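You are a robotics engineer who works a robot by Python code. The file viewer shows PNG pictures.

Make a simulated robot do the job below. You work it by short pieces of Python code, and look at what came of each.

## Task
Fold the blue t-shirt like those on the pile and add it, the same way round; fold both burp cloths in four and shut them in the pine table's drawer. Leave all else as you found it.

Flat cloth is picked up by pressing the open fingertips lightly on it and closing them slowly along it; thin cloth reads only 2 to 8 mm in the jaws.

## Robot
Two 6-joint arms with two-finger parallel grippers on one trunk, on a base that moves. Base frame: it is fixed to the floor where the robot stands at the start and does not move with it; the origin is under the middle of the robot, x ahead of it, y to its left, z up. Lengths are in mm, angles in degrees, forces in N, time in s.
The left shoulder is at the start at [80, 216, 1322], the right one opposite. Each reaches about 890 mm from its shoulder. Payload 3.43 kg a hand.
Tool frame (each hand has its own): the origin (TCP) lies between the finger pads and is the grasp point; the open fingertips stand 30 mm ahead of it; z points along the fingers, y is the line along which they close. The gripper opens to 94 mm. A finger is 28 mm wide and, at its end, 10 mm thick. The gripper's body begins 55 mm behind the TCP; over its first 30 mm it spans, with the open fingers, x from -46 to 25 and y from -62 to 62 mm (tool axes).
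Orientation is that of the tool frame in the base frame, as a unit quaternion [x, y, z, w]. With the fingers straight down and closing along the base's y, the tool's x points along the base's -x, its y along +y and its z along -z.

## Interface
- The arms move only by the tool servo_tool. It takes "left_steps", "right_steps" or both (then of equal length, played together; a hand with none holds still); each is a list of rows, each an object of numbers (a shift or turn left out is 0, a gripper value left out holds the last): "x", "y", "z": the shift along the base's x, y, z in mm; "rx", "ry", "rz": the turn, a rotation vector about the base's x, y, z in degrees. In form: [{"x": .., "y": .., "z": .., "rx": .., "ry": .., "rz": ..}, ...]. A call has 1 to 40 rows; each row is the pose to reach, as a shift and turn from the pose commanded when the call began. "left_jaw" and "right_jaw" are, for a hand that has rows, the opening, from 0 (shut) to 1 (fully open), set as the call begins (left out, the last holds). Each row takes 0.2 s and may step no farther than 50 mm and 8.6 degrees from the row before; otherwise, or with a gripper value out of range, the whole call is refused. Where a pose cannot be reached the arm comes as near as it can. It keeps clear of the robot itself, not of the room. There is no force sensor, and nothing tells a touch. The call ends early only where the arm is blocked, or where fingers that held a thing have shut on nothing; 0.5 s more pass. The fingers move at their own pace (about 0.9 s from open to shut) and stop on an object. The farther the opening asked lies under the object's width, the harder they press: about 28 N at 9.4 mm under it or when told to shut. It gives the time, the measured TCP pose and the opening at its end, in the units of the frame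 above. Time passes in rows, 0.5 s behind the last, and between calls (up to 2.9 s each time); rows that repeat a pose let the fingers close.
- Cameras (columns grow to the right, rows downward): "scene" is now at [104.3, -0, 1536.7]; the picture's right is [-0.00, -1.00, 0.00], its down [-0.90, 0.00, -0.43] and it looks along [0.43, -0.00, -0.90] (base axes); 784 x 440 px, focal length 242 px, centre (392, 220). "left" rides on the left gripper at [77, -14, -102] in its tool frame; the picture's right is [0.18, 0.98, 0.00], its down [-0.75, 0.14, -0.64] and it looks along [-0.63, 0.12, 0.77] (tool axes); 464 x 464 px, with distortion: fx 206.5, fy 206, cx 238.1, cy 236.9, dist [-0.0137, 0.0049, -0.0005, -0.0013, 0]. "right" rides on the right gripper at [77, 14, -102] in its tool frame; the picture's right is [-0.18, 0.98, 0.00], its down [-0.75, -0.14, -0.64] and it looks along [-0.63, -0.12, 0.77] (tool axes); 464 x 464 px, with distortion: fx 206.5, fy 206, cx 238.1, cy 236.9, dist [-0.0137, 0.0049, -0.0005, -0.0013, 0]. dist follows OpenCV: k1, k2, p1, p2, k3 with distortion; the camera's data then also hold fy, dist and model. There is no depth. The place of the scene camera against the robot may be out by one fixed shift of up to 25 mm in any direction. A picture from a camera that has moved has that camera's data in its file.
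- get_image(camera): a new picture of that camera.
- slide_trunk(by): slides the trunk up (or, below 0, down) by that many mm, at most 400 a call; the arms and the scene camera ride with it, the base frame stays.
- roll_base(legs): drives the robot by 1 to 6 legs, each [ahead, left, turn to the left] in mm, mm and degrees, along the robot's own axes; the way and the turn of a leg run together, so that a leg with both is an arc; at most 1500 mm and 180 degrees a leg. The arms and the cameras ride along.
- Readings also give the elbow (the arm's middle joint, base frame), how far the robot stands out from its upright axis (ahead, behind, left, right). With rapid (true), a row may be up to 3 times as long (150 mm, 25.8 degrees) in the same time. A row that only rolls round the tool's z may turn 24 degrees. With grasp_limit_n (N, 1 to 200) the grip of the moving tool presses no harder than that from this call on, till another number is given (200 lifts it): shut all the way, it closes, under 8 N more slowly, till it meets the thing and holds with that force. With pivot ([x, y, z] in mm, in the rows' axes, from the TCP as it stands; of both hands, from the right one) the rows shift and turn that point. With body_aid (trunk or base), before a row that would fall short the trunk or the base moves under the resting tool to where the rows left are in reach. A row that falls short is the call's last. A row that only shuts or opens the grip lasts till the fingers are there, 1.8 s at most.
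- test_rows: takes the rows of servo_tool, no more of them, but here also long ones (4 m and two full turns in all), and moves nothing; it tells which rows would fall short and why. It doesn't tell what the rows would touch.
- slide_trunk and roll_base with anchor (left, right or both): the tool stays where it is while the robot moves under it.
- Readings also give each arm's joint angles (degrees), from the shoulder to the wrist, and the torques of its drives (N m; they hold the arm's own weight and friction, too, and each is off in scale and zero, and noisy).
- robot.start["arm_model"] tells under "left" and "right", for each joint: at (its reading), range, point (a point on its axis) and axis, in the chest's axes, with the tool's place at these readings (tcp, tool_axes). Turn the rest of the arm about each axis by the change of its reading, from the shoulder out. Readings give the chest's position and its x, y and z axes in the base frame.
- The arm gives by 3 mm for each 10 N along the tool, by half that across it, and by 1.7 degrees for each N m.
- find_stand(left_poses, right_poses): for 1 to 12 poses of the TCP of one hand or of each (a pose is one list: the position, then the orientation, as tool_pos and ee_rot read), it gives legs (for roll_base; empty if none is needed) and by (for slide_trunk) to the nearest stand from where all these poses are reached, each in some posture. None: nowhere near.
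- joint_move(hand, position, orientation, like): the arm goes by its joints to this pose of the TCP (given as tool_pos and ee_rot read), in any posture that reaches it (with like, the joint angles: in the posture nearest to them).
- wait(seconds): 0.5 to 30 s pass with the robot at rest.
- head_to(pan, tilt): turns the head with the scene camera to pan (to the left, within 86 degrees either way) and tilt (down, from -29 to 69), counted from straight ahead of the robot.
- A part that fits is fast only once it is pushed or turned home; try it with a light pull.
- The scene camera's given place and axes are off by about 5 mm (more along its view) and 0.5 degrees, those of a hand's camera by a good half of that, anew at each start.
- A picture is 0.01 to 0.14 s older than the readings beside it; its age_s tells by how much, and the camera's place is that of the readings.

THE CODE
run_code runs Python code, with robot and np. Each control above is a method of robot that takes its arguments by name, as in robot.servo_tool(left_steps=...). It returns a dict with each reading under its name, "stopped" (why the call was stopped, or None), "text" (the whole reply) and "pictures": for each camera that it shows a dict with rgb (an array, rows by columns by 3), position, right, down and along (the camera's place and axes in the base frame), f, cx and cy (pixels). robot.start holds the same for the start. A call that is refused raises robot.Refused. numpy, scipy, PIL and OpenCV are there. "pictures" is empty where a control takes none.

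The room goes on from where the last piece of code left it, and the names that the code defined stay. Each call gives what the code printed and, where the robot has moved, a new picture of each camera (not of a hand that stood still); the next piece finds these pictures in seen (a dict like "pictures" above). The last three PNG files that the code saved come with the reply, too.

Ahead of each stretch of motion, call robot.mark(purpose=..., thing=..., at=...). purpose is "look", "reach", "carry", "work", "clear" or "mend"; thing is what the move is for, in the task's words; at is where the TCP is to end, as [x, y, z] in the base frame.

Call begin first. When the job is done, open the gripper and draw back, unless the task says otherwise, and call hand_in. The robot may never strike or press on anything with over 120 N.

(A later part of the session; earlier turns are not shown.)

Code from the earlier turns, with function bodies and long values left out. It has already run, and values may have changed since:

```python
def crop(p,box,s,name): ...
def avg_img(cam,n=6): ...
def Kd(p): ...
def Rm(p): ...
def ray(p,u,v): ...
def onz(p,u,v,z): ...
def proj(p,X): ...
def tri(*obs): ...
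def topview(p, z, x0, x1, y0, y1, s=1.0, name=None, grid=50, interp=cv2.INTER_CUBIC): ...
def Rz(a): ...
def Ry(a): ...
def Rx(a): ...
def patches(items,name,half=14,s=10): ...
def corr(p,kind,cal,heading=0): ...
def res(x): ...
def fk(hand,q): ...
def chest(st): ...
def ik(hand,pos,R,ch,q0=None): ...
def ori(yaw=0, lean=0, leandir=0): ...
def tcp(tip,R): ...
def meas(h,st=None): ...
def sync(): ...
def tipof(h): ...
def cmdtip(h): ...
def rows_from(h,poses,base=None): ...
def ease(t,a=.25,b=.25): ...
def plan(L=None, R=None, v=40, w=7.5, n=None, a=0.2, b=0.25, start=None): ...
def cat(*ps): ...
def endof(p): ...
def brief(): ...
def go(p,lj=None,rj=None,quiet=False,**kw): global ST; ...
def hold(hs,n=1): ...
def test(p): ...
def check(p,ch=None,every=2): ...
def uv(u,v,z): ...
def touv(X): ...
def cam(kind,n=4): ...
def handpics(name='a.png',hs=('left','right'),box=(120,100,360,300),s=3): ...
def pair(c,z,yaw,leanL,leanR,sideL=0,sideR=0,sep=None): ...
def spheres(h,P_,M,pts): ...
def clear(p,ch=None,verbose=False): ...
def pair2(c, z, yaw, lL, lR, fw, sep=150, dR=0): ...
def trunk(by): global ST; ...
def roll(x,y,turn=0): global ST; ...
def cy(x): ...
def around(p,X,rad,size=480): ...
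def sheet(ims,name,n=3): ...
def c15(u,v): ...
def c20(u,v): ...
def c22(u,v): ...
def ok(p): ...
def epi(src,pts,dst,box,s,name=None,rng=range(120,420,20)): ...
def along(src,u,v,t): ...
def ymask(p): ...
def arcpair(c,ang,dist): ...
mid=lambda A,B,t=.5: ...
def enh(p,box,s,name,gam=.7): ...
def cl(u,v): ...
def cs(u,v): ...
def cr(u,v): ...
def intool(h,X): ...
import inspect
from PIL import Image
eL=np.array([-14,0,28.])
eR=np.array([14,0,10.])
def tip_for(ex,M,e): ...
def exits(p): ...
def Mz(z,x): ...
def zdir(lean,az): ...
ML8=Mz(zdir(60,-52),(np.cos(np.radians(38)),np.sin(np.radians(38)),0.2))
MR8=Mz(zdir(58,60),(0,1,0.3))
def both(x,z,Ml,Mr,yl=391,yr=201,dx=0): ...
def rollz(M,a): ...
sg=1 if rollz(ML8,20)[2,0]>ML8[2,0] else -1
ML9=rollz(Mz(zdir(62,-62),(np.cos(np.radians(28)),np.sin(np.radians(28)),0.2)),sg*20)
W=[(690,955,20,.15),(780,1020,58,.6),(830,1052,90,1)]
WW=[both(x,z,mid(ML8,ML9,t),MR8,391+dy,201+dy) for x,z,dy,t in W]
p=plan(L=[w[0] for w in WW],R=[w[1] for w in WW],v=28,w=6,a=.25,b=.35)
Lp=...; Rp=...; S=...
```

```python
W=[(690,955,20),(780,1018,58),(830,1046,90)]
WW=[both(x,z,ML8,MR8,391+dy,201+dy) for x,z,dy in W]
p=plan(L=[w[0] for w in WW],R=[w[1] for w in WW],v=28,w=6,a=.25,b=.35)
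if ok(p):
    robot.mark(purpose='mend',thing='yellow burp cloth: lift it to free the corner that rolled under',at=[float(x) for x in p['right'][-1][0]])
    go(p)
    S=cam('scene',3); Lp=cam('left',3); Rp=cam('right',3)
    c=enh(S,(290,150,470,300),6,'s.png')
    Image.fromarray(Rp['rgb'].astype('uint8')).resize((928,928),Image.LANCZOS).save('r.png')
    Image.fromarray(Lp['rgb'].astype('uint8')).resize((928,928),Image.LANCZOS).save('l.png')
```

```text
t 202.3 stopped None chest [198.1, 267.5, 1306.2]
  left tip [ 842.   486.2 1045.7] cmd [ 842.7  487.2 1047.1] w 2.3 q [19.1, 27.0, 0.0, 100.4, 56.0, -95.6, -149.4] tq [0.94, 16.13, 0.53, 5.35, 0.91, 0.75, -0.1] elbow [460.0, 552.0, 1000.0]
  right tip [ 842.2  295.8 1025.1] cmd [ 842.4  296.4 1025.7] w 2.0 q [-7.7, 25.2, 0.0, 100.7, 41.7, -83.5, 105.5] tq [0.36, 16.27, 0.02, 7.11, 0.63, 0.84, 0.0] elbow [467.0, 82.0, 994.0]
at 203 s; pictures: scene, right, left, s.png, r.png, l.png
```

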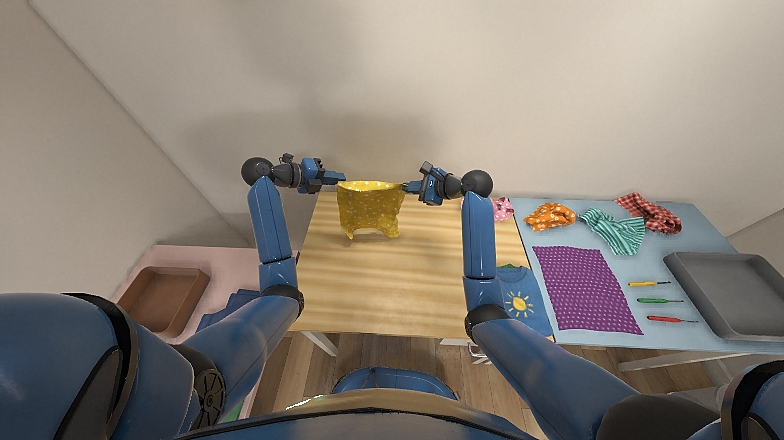

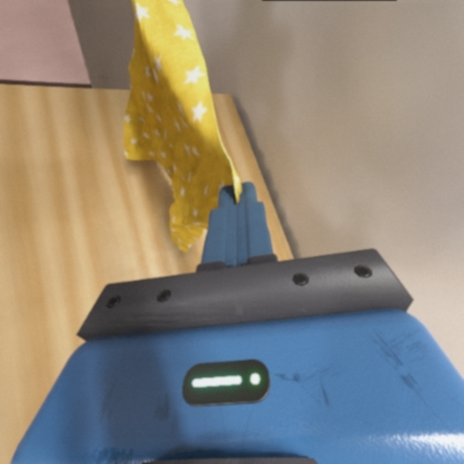

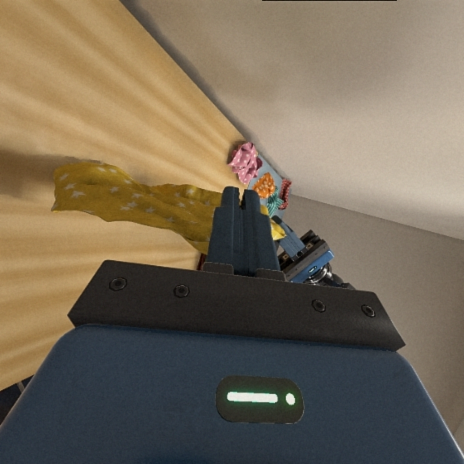

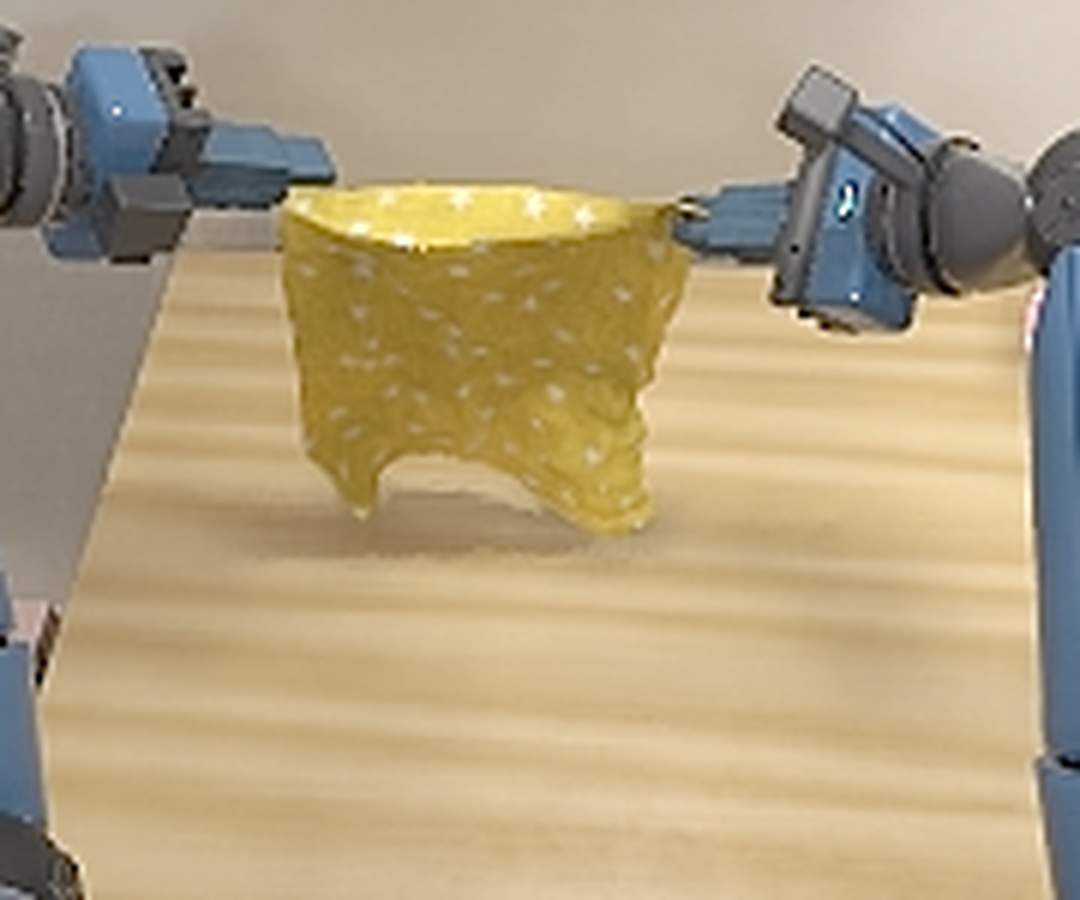

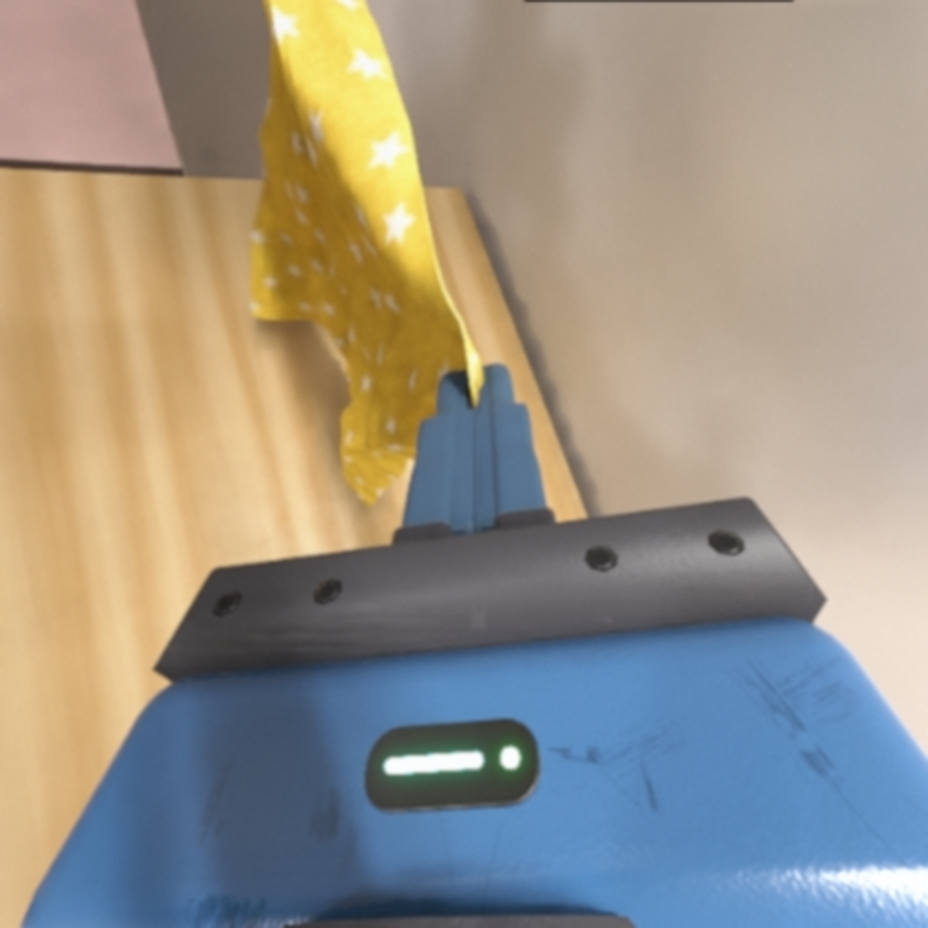

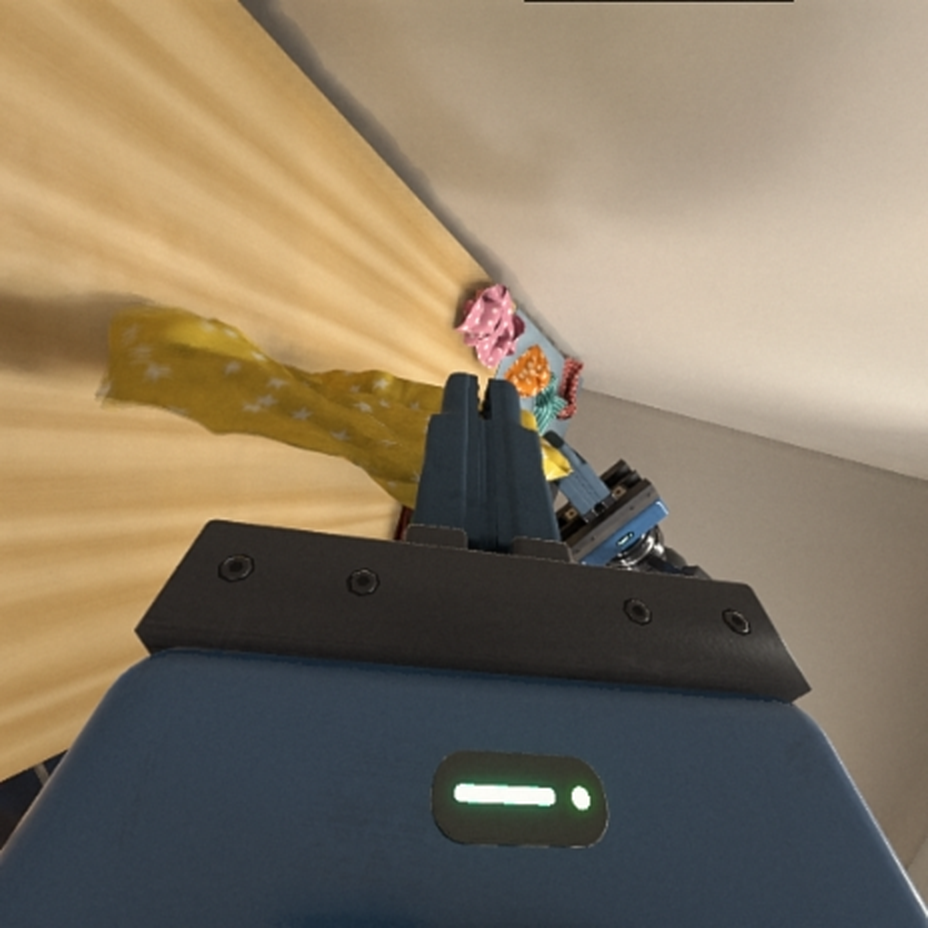

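```python
W=[(827,1022,82),(812,1004,48),(782,982,12),(745,958,-8)]
WW=[both(x,z,ML8,MR8,391+dy,201+dy) for x,z,dy in W]
p=plan(L=[w[0] for w in WW],R=[w[1] for w in WW],v=20,w=6,a=.2,b=.2)
if ok(p):
    robot.mark(purpose='work',thing='yellow burp cloth: lay its lower half flat on the table',at=[float(x) for x in p['right'][-1][0]])
    go(p)
    S=cam('scene',3); Lp=cam('left',3); Rp=cam('right',3)
    c=enh(S,(290,180,470,310),6,'s.png')
    enh(Rp,(100,40,340,260),4,'r.png');enh(Lp,(0,40,260,280),4,'l.png')
```

```text
t 207.4 stopped None chest [198.2, 267.6, 1306.2]
  left tip [757.5 388.8 958.3] cmd [757.7 389.2 959.1] w 2.3 q [9.3, 5.5, 0.0, 114.6, 50.5, -84.7, -150.3] tq [0.67, 10.27, 0.41, 5.81, 0.77, 0.68, -0.09] elbow [344.0, 497.0, 949.0]
  right tip [756.8 197.9 936.8] cmd [757.4 198.4 937.7] w 2.0 q [5.2, 6.5, 0.0, 110.7, 49.9, -85.3, 91.5] tq [-0.11, 11.89, 0.23, 6.84, 0.76, 0.54, 0.05] elbow [359.0, 48.0, 950.0]
at 208 s; pictures: scene, right, left, s.png, r.png, l.png
```

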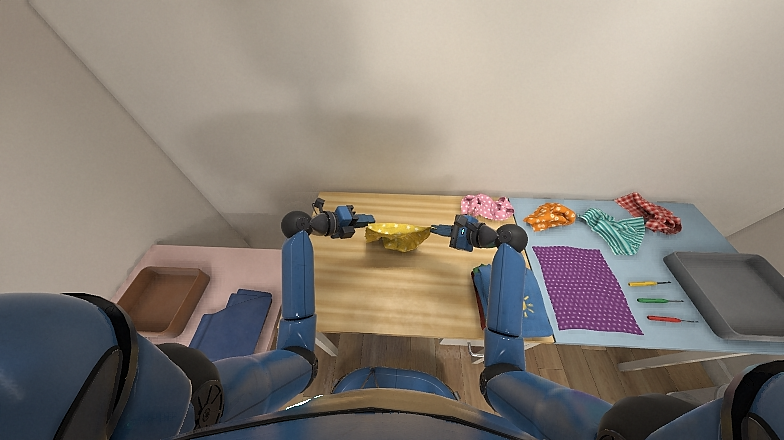

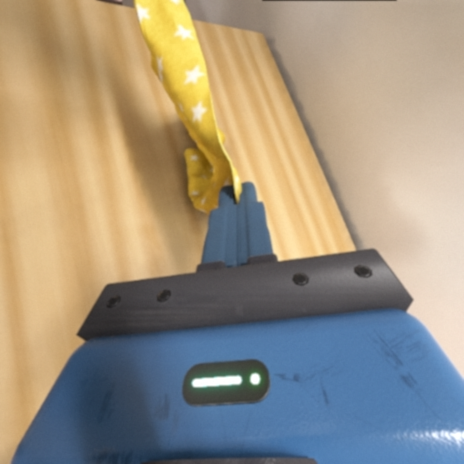

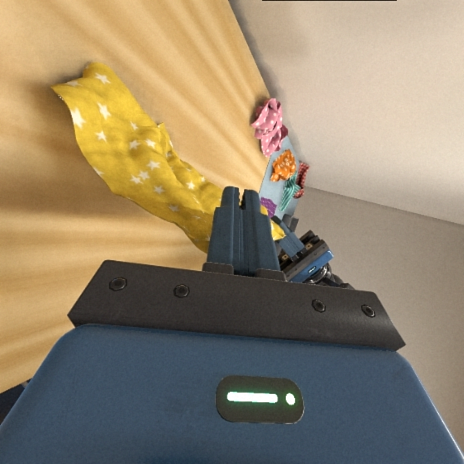

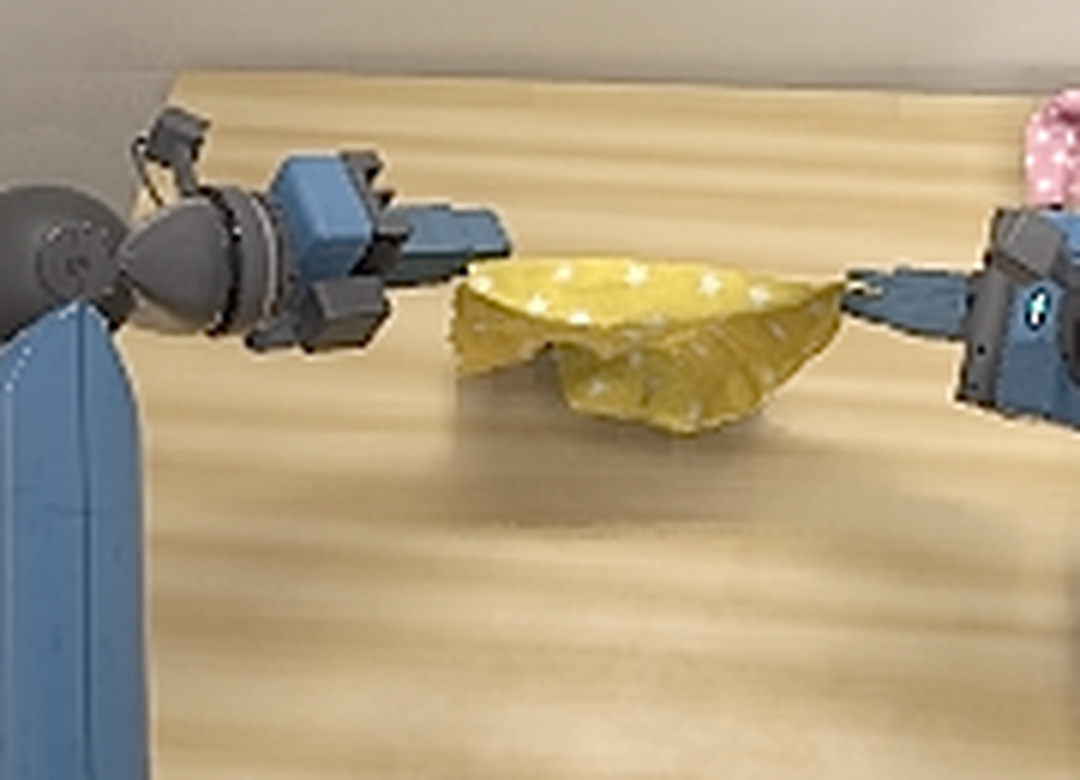

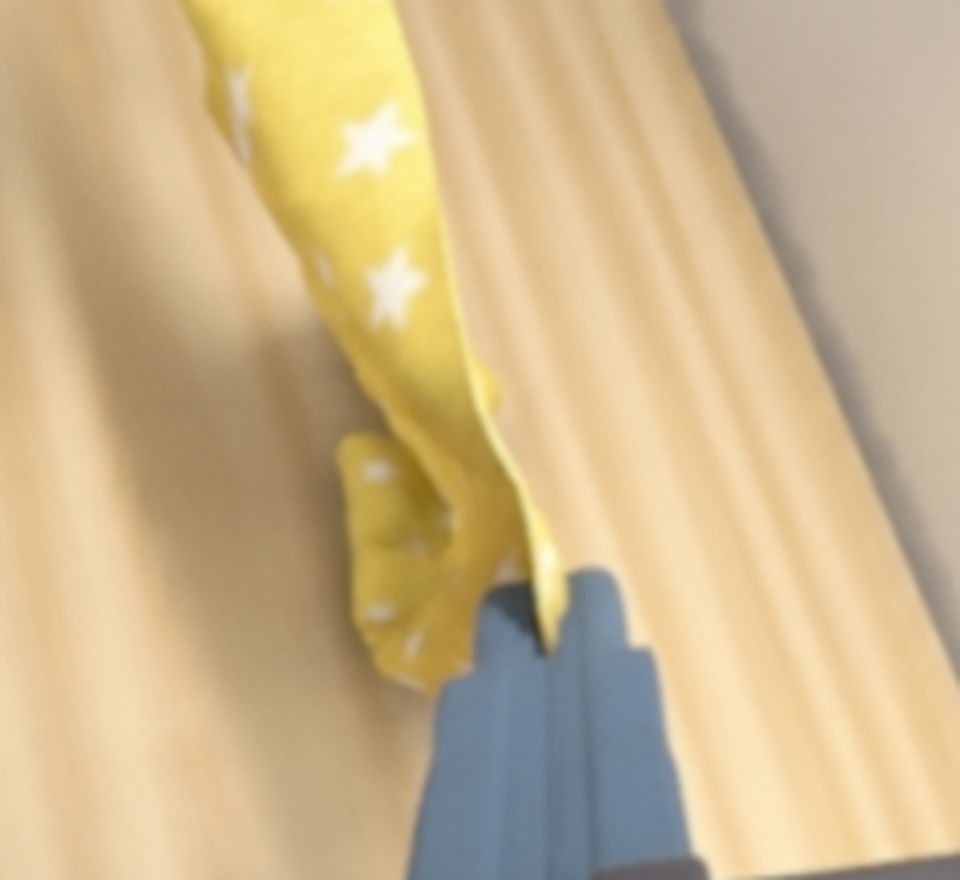

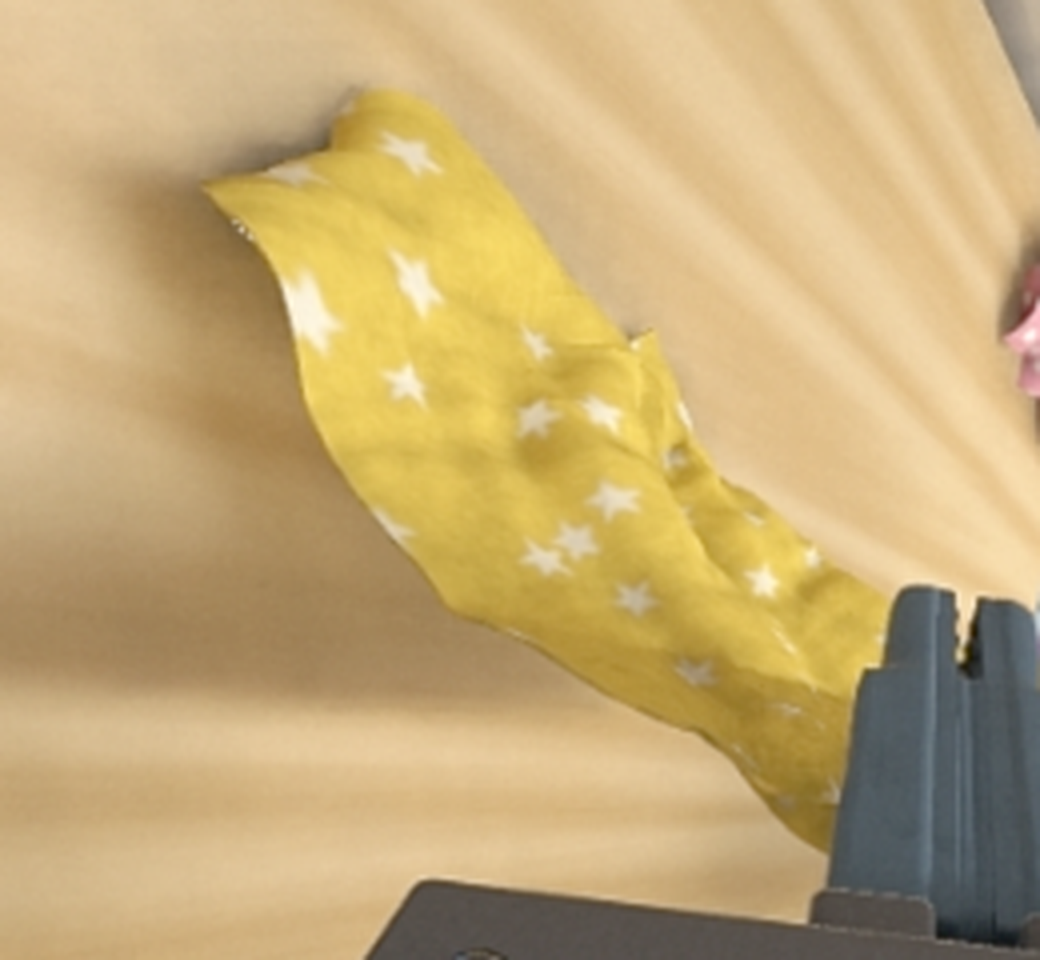

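```python
S=cam('scene',4); Lp=cam('left',3); Rp=cam('right',3)
a=topview(S,764,690,930,170,470,3,'s.png');b=topview(Rp,764,690,930,170,470,3,'r.png');b=topview(Lp,764,690,930,170,470,3,'l.png')
```

```text
at 208 s; pictures: s.png, r.png, l.png
```

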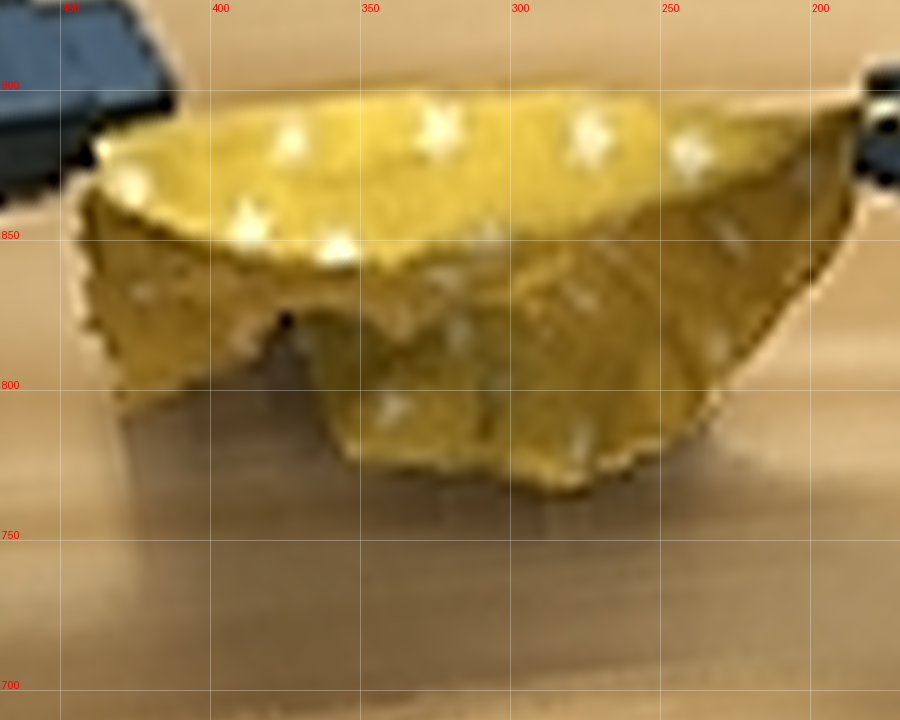

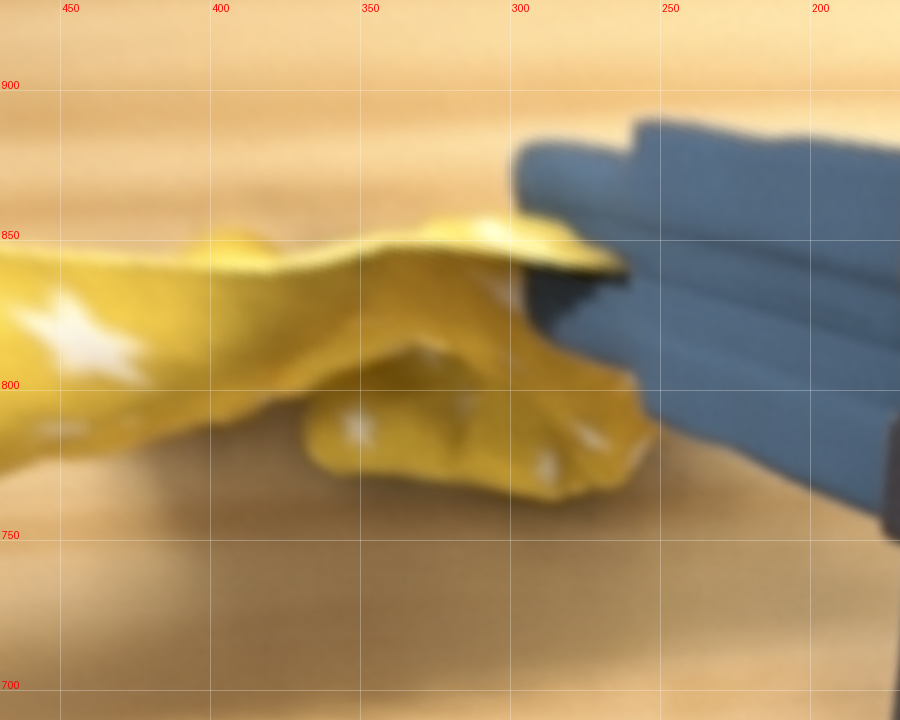

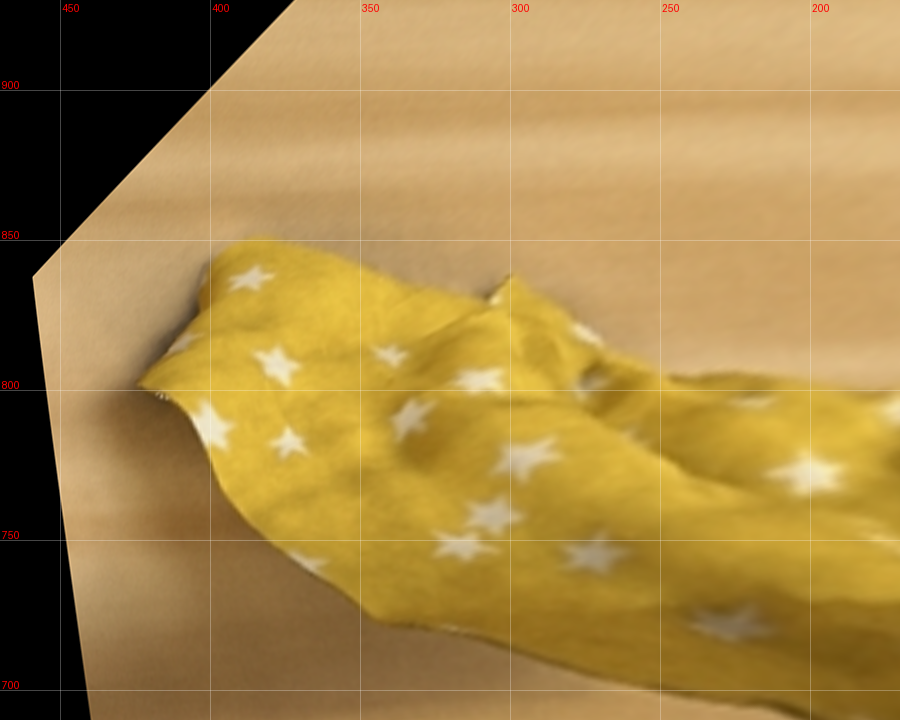

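```python
W=[(700,975,2),(640,955,14),(592,895,20)]
WW=[both(x,z,ML8,MR8,391+dy,201+dy) for x,z,dy in W]
p=plan(L=[w[0] for w in WW],R=[w[1] for w in WW],v=24,w=6,a=.2,b=.25)
if ok(p):
    robot.mark(purpose='work',thing='yellow burp cloth: lay its lower half flat on the table',at=[float(x) for x in p['right'][-1][0]])
    go(p)
    S=cam('scene',4); Lp=cam('left',3); Rp=cam('right',3)
    a=topview(S,764,540,860,150,490,3,'s.png');b=topview(Rp,764,540,860,150,490,3,'r.png')
    enh(Lp,(40,0,300,260),4,'l.png')
```

```text
t 210.2 stopped None chest [197.9, 267.5, 1306.2]
  left tip [604.2 416.6 895.3] cmd [604.7 417.2 896.1] w 2.3 q [23.3, -19.8, 0.0, 127.4, 57.4, -87.7, -168.0] tq [0.27, 2.51, 0.79, 6.57, 0.91, 0.25, 0.03] elbow [194.0, 448.0, 953.0]
  right tip [603.7 226.  874.3] cmd [604.4 226.4 874.7] w 2.0 q [0.9, -20.6, 0.0, 125.5, 49.6, -74.3, 84.6] tq [-0.43, 2.36, 0.18, 7.25, 0.82, 0.56, -0.06] elbow [188.0, 53.0, 954.0]
at 210 s; pictures: scene, right, left, s.png, r.png, l.png
```

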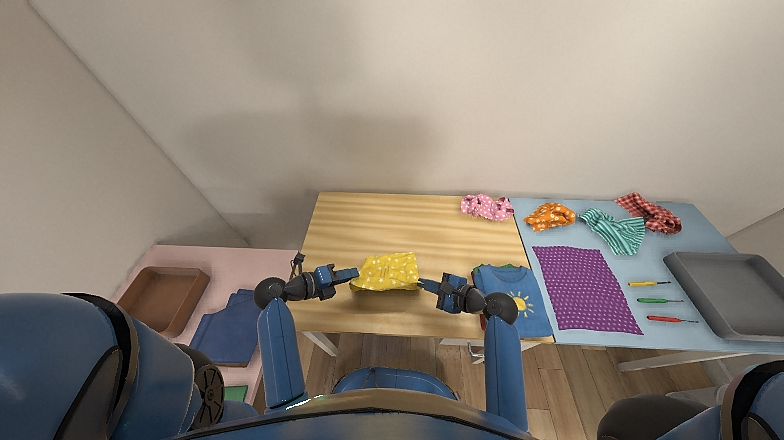

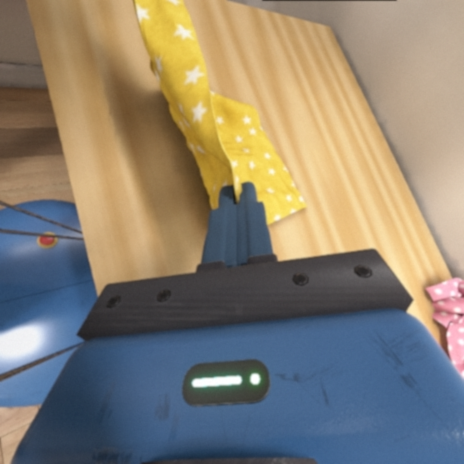

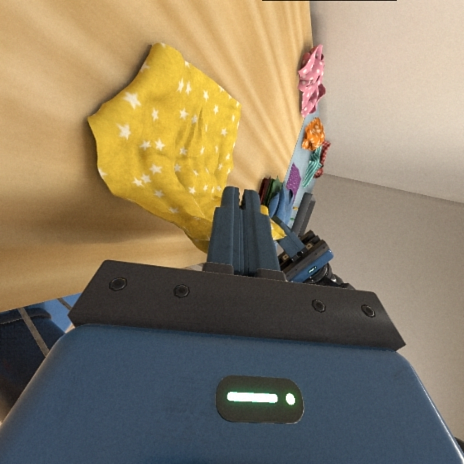

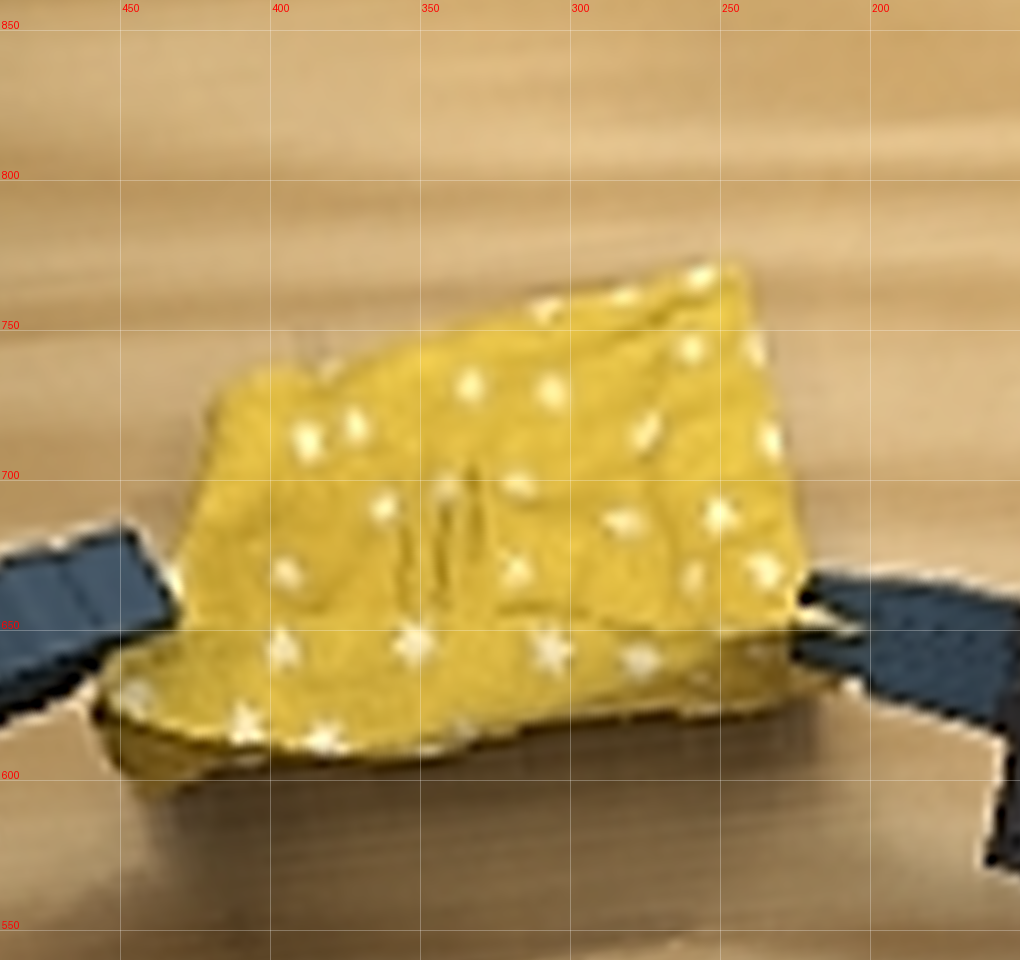

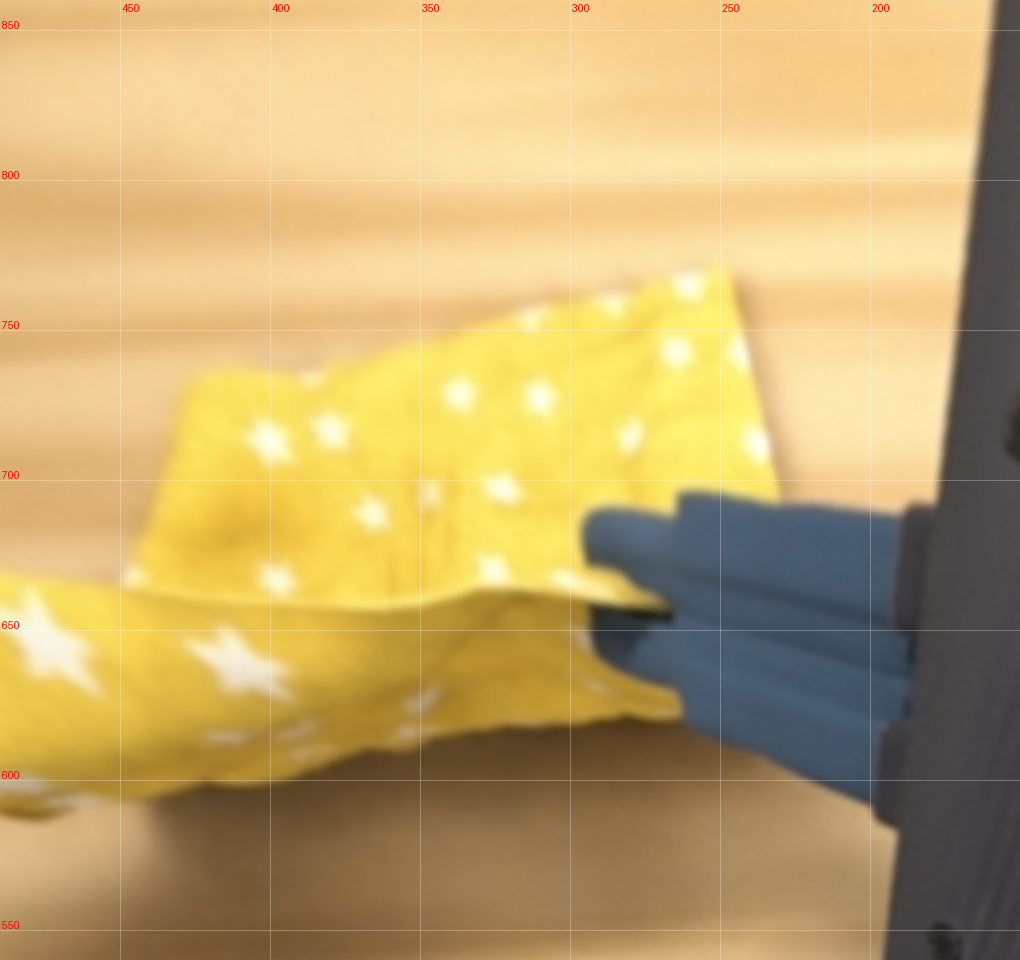

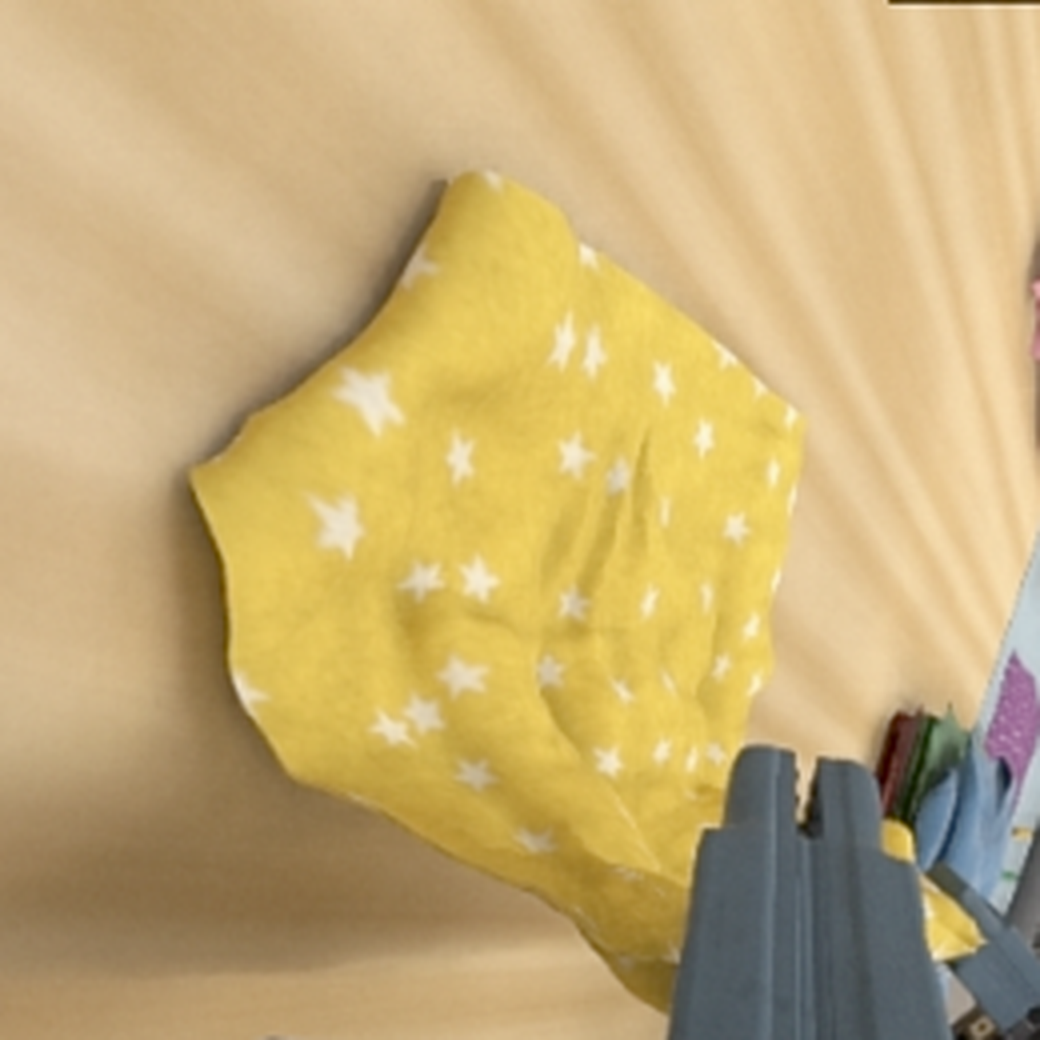

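```python
MLa=Mz(zdir(64,-62),(np.cos(np.radians(28)),np.sin(np.radians(28)),0.15)); MRa=Mz(zdir(64,68),(0,1,0.3))
MLb=Mz(zdir(46,-52),(np.cos(np.radians(38)),np.sin(np.radians(38)),0.1))
MRb0=Mz(zdir(48,68),(0,1,0.3))
for a in (40,-40): print(a,np.round(rollz(MRb0,a)[:,1],2))
sg=1 if rollz(MRb0,40)[2,1]<rollz(MRb0,-40)[2,1] else -1
MRb=rollz(MRb0,sg*50);print(np.round(MRb,2))
dy=30
W=[(590,965,mid(ML8,MLa,.5),mid(MR8,MRa,.5)),(592,1040,MLa,MRa),(625,1022,MLa,MRa),(700,962,mid(MLa,MLb,.3),mid(MRa,MRb,.25)),(785,878,mid(MLa,MLb,.65),mid(MRa,MRb,.62)),(858,792,MLb,MRb)]
WW=[both(x,z,a,b,391+dy,201+dy) for x,z,a,b in W]
p=plan(L=[w[0] for w in WW],R=[w[1] for w in WW],v=24,w=6,a=.15,b=.2)
print(len(p['left']),[tuple(int(v) for v in a[[0,2]]) for a,b in exits(p)]);clear(p);check(p,every=5);print(ok(p))
```

```text
40 [ 0.8 -0.5 -0.2]
-40 [0.6 0.4 0.7]
[[ 0.6  0.7  0.3]
 [ 0.4 -0.6  0.7]
 [ 0.7 -0.3 -0.7]]
26 [(591, 897), (591, 906), (590, 921), (590, 943), (589, 966), (590, 996), (590, 1025), (591, 1039), (608, 1031), (631, 1017), (651, 1003), (669, 988), (687, 972), (705, 956), (723, 940), (740, 924), (757, 907), (773, 889), (790, 872), (806, 854), (821, 836), (834, 820), (845, 808), (852, 799), (856, 793), (858, 792)]
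arm gap [179, 179, 179, 178, 178, 177, 176, 176, 176, 176, 176, 177, 177, 177, 177, 177, 177, 177, 177, 176, 176, 176, 176, 176, 175, 175]
over table [107, 116, 130, 149, 172, 200, 227, 240, 219, 212, 185, 180, 151, 147, 144, 141, 133, 118, 100, 82, 64, 49, 36, 28, 22, 21]
left 0 [589. 438. 914.] q [  24.  -20.    0.  128.   58.  -88. -168.] err 0.0 elbow [195. 448. 953.]
left 5 [ 590.  449. 1011.] q [  27.  -10.    0.  137.   66. -104. -153.] err 0.0 elbow [253. 473. 943.]
left 10 [ 652.  449. 1018.] q [  22.    1.    0.  128.   64. -103. -150.] err 0.0 elbow [314. 501. 945.]
left 15 [740. 447. 941.] q [  15.    8.    0.  108.   52.  -92. -155.] err 0.0 elbow [358. 508. 953.]
left 20 [821. 446. 856.] q [  10.   18.    0.   82.   44.  -78. -160.] err 0.0 elbow [416. 511. 972.]
left 25 [857. 445. 812.] q [   8.   24.    0.   66.   42.  -70. -163.] err 0.0 elbow [452. 512. 990.]
right 0 [592. 205. 894.] q [  1. -21.   0. 126.  50. -74.  85.] err 0.0 elbow [189.  53. 954.]
right 5 [591. 215. 990.] q [  2. -14.   0. 137.  54. -87.  99.] err 0.0 elbow [229.  54. 946.]
right 10 [651. 215. 997.] q [  2.  -3.   0. 128.  56. -89. 105.] err 0.0 elbow [298.  53. 942.]
right 15 [736. 216. 918.] q [  0.   6.   0. 105.  50. -82. 114.] err 0.0 elbow [355.  54. 950.]
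right 20 [812. 217. 832.] q [ -1.  18.   0.  76.  47. -73. 125.] err 0.0 elbow [429.  59. 974.]
right 25 [846. 219. 789.] q [ -2.  27.   0.  56.  47. -67. 128.] err 0.0 elbow [ 479.   63. 1000.]
True
at 210 s; pictures: scene
```

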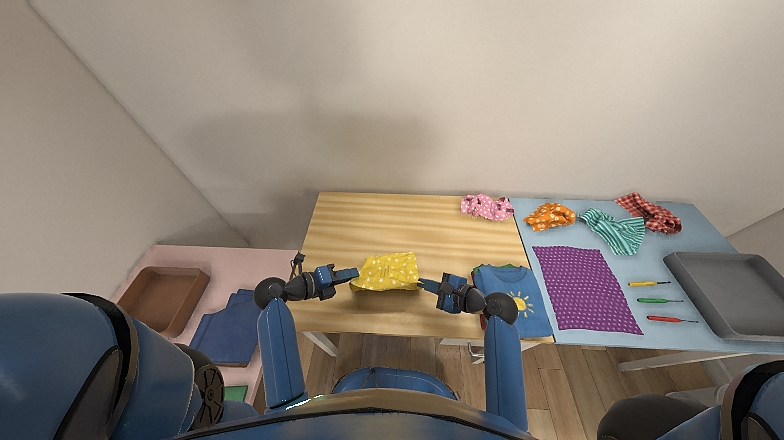

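```python
W=[(590,965,mid(ML8,MLa,.5),mid(MR8,MRa,.5),0),(590,1042,MLa,MRa,0),(604,1046,MLa,MRa,0),(628,1022,MLa,MRa,0),(700,962,mid(MLa,MLb,.3),mid(MRa,MRb,.25),0),(785,880,mid(MLa,MLb,.65),mid(MRa,MRb,.62),3),(858,794,MLb,MRb,10)]
WW=[((tip_for((x,391+dy,z),a,eL),a),(tip_for((x,201+dy,z+dz),b,eR),b)) for x,z,a,b,dz in W]
p=plan(L=[w[0] for w in WW],R=[w[1] for w in WW],v=24,w=6,a=.15,b=.2)
print(WW[-1][0][0],WW[-1][1][0])
if ok(p):
    robot.mark(purpose='work',thing='yellow burp cloth: lay it out flat on the table',at=[float(x) for x in p['right'][-1][0]])
    go(p)
    S=cam('scene',4); Lp=cam('left',3); Rp=cam('right',3)
    a=topview(S,764,560,920,150,510,2.7,'s.png')
    Image.fromarray(Rp['rgb'].astype('uint8')).resize((928,928),Image.LANCZOS).save('r.png')
    Image.fromarray(Lp['rgb'].astype('uint8')).resize((928,928),Image.LANCZOS).save('l.png')
```

```text
[870.3 427.9 793.3] [854.7 239.3 781.3]
t 215.9 stopped None chest [198.2, 267.6, 1306.2]
  left tip [869.4 426.8 792.1] cmd [870.3 427.9 793.3] w 2.3 q [7.7, 23.6, 0.0, 67.1, 41.7, -70.0, -162.5] tq [0.95, 15.23, 0.21, 6.64, 0.43, 0.43, 0.04] elbow [451.0, 512.0, 989.0]
  right tip [854.3 239.7 780.6] cmd [854.7 239.3 781.3] w 2.0 q [-1.7, 26.5, 0.0, 59.2, 46.5, -69.2, 129.5] tq [0.54, 17.52, 0.17, 7.65, 0.63, 0.24, 0.08] elbow [476.0, 62.0, 999.0]
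at 216 s; pictures: scene, right, left, s.png, r.png, l.png
```

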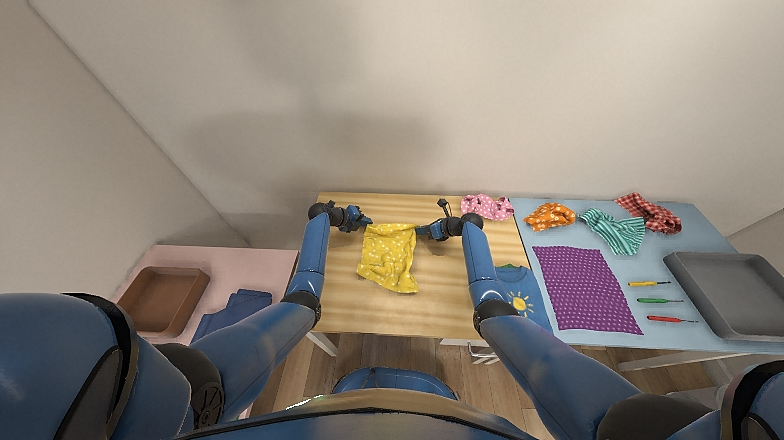

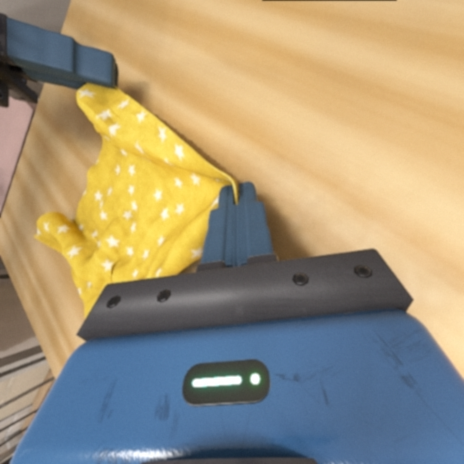

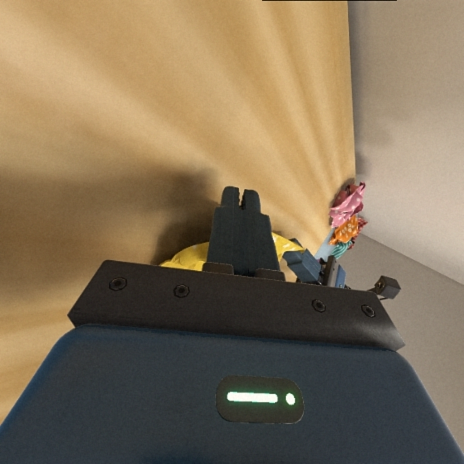

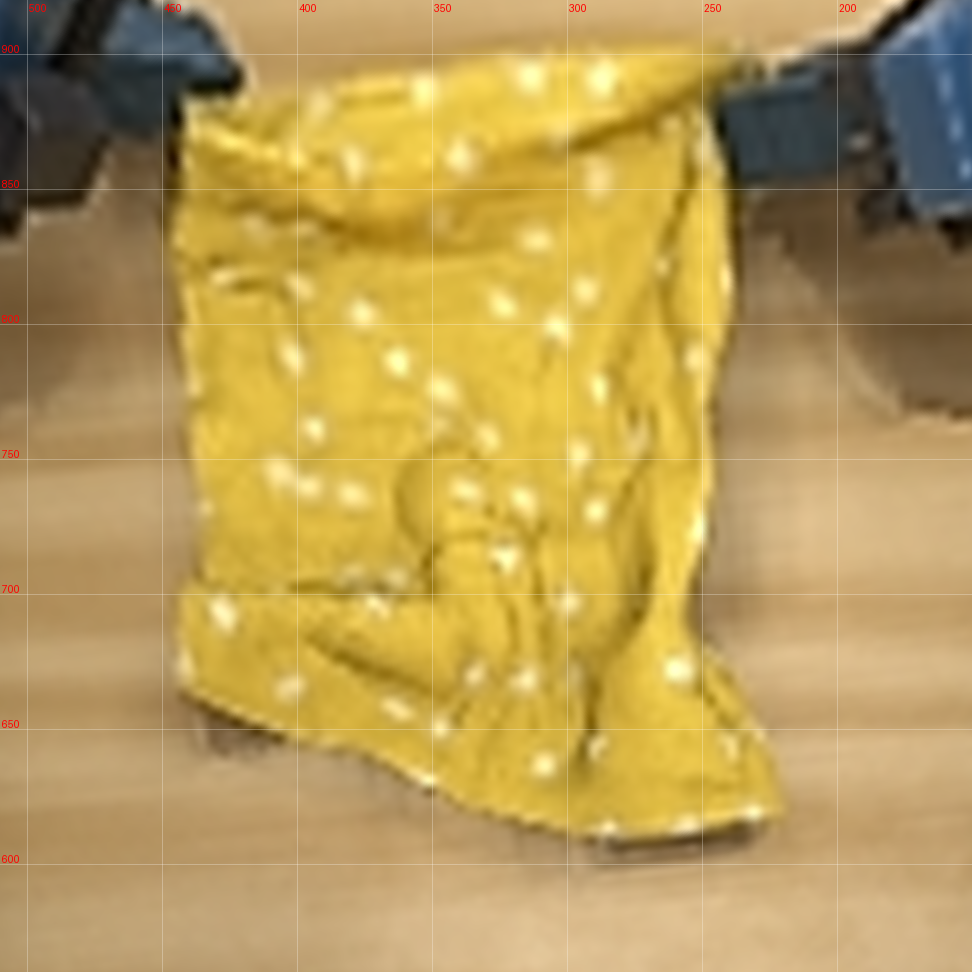

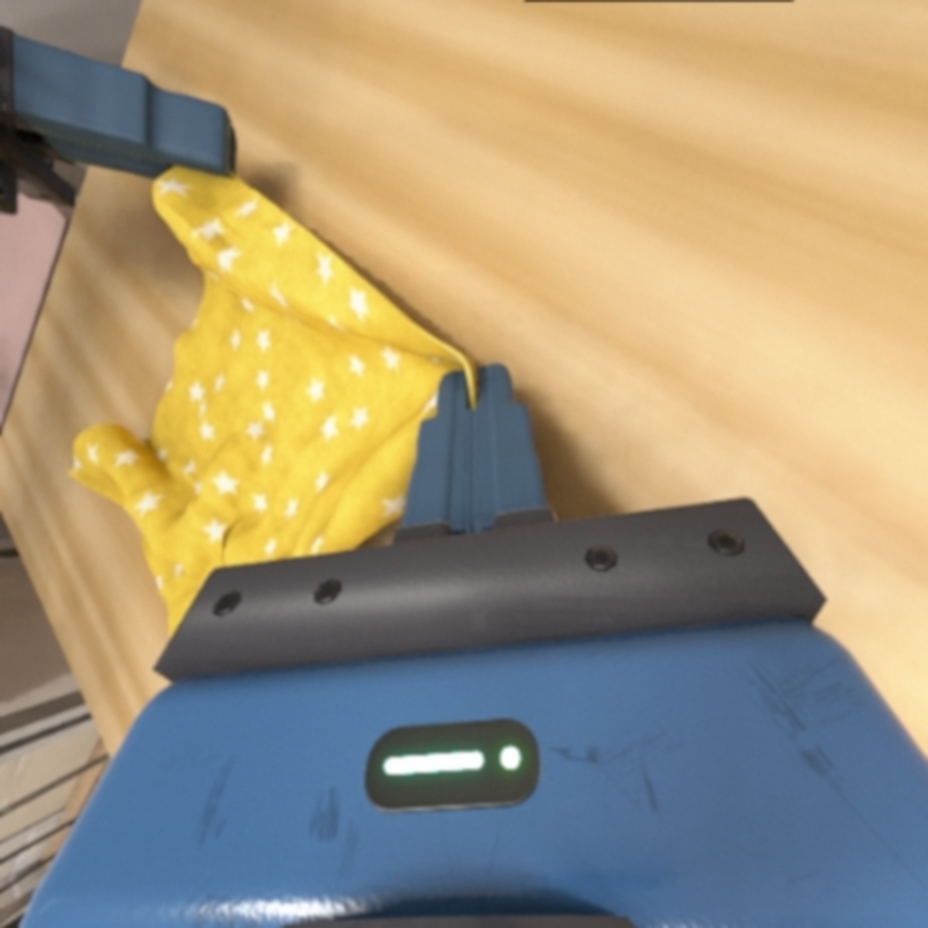

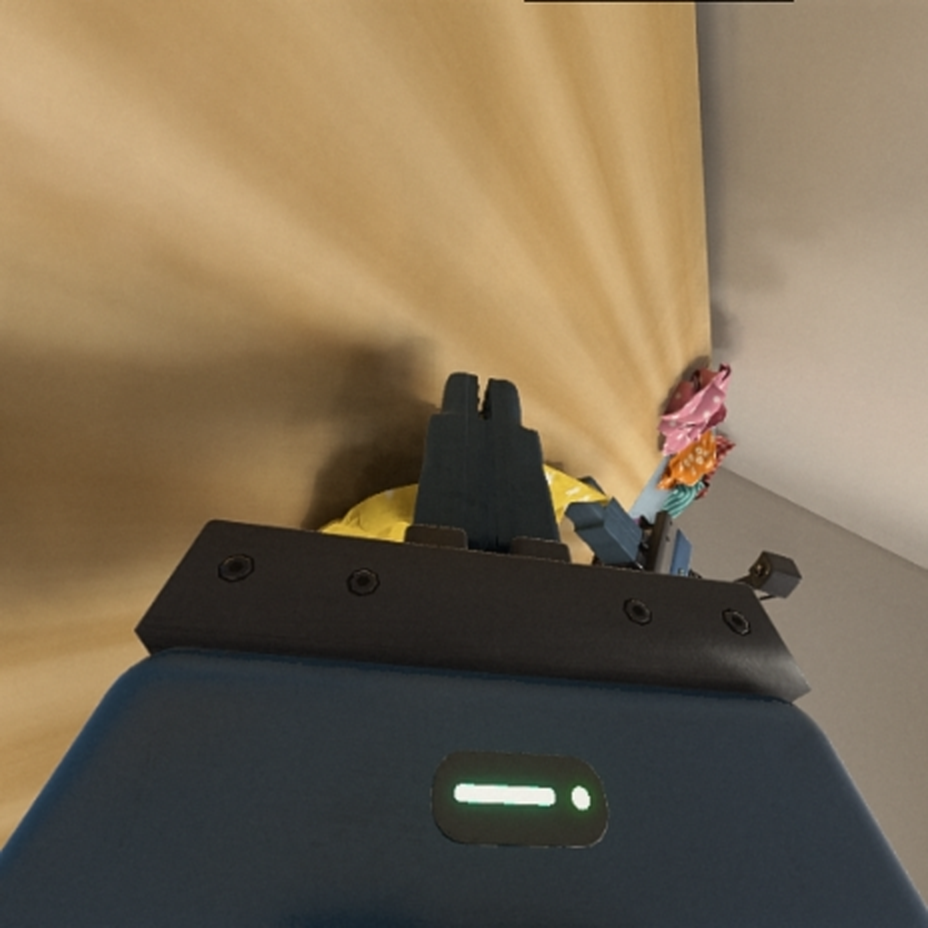

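```python
tL,_=cmdtip('left');tR,_=cmdtip('right')
tL1=tL+[34,1,-6];tR1=tR+[26,-1,-1]
p=plan(L=[(tL1,MLb)],R=[(tR1,MRb)],v=16,a=.3,b=.4)
p2=plan(L=[(tL1+[16,20,3],MLb),(tL1+[16,40,40],MLb)],R=[(tR1+[-2,-22,16],MRb),(tR1+[-8,-42,50],MRb)],v=22,a=.3,b=.2,start=endof(p))
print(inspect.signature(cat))
if ok(cat(p,p2)):
    robot.mark(purpose='work',thing='yellow burp cloth: lay it out flat on the table',at=[float(x) for x in p['right'][-1][0]])
    go(p,quiet=True)
    robot.mark(purpose='clear',thing='yellow burp cloth',at=[float(x) for x in p2['right'][-1][0]])
    go(cat(hold(['left','right'],2),p2),lj=22,rj=22)
    S=cam('scene',4); Lp=cam('left',3); Rp=cam('right',3)
    a=topview(S,764,580,940,150,510,2.7,'s.png')
    Image.fromarray(Rp['rgb'].astype('uint8')).resize((928,928),Image.LANCZOS).save('r.png')
```

```text
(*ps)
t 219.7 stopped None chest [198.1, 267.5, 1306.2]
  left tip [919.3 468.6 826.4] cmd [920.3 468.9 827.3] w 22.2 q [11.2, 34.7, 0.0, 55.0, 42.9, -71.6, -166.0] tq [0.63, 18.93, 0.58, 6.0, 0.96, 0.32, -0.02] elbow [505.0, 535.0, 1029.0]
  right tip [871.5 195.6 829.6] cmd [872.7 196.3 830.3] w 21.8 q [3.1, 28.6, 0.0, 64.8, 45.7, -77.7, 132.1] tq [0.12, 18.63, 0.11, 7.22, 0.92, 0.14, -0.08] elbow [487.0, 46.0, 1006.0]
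at 220 s; pictures: scene, right, left, s.png, r.png
```

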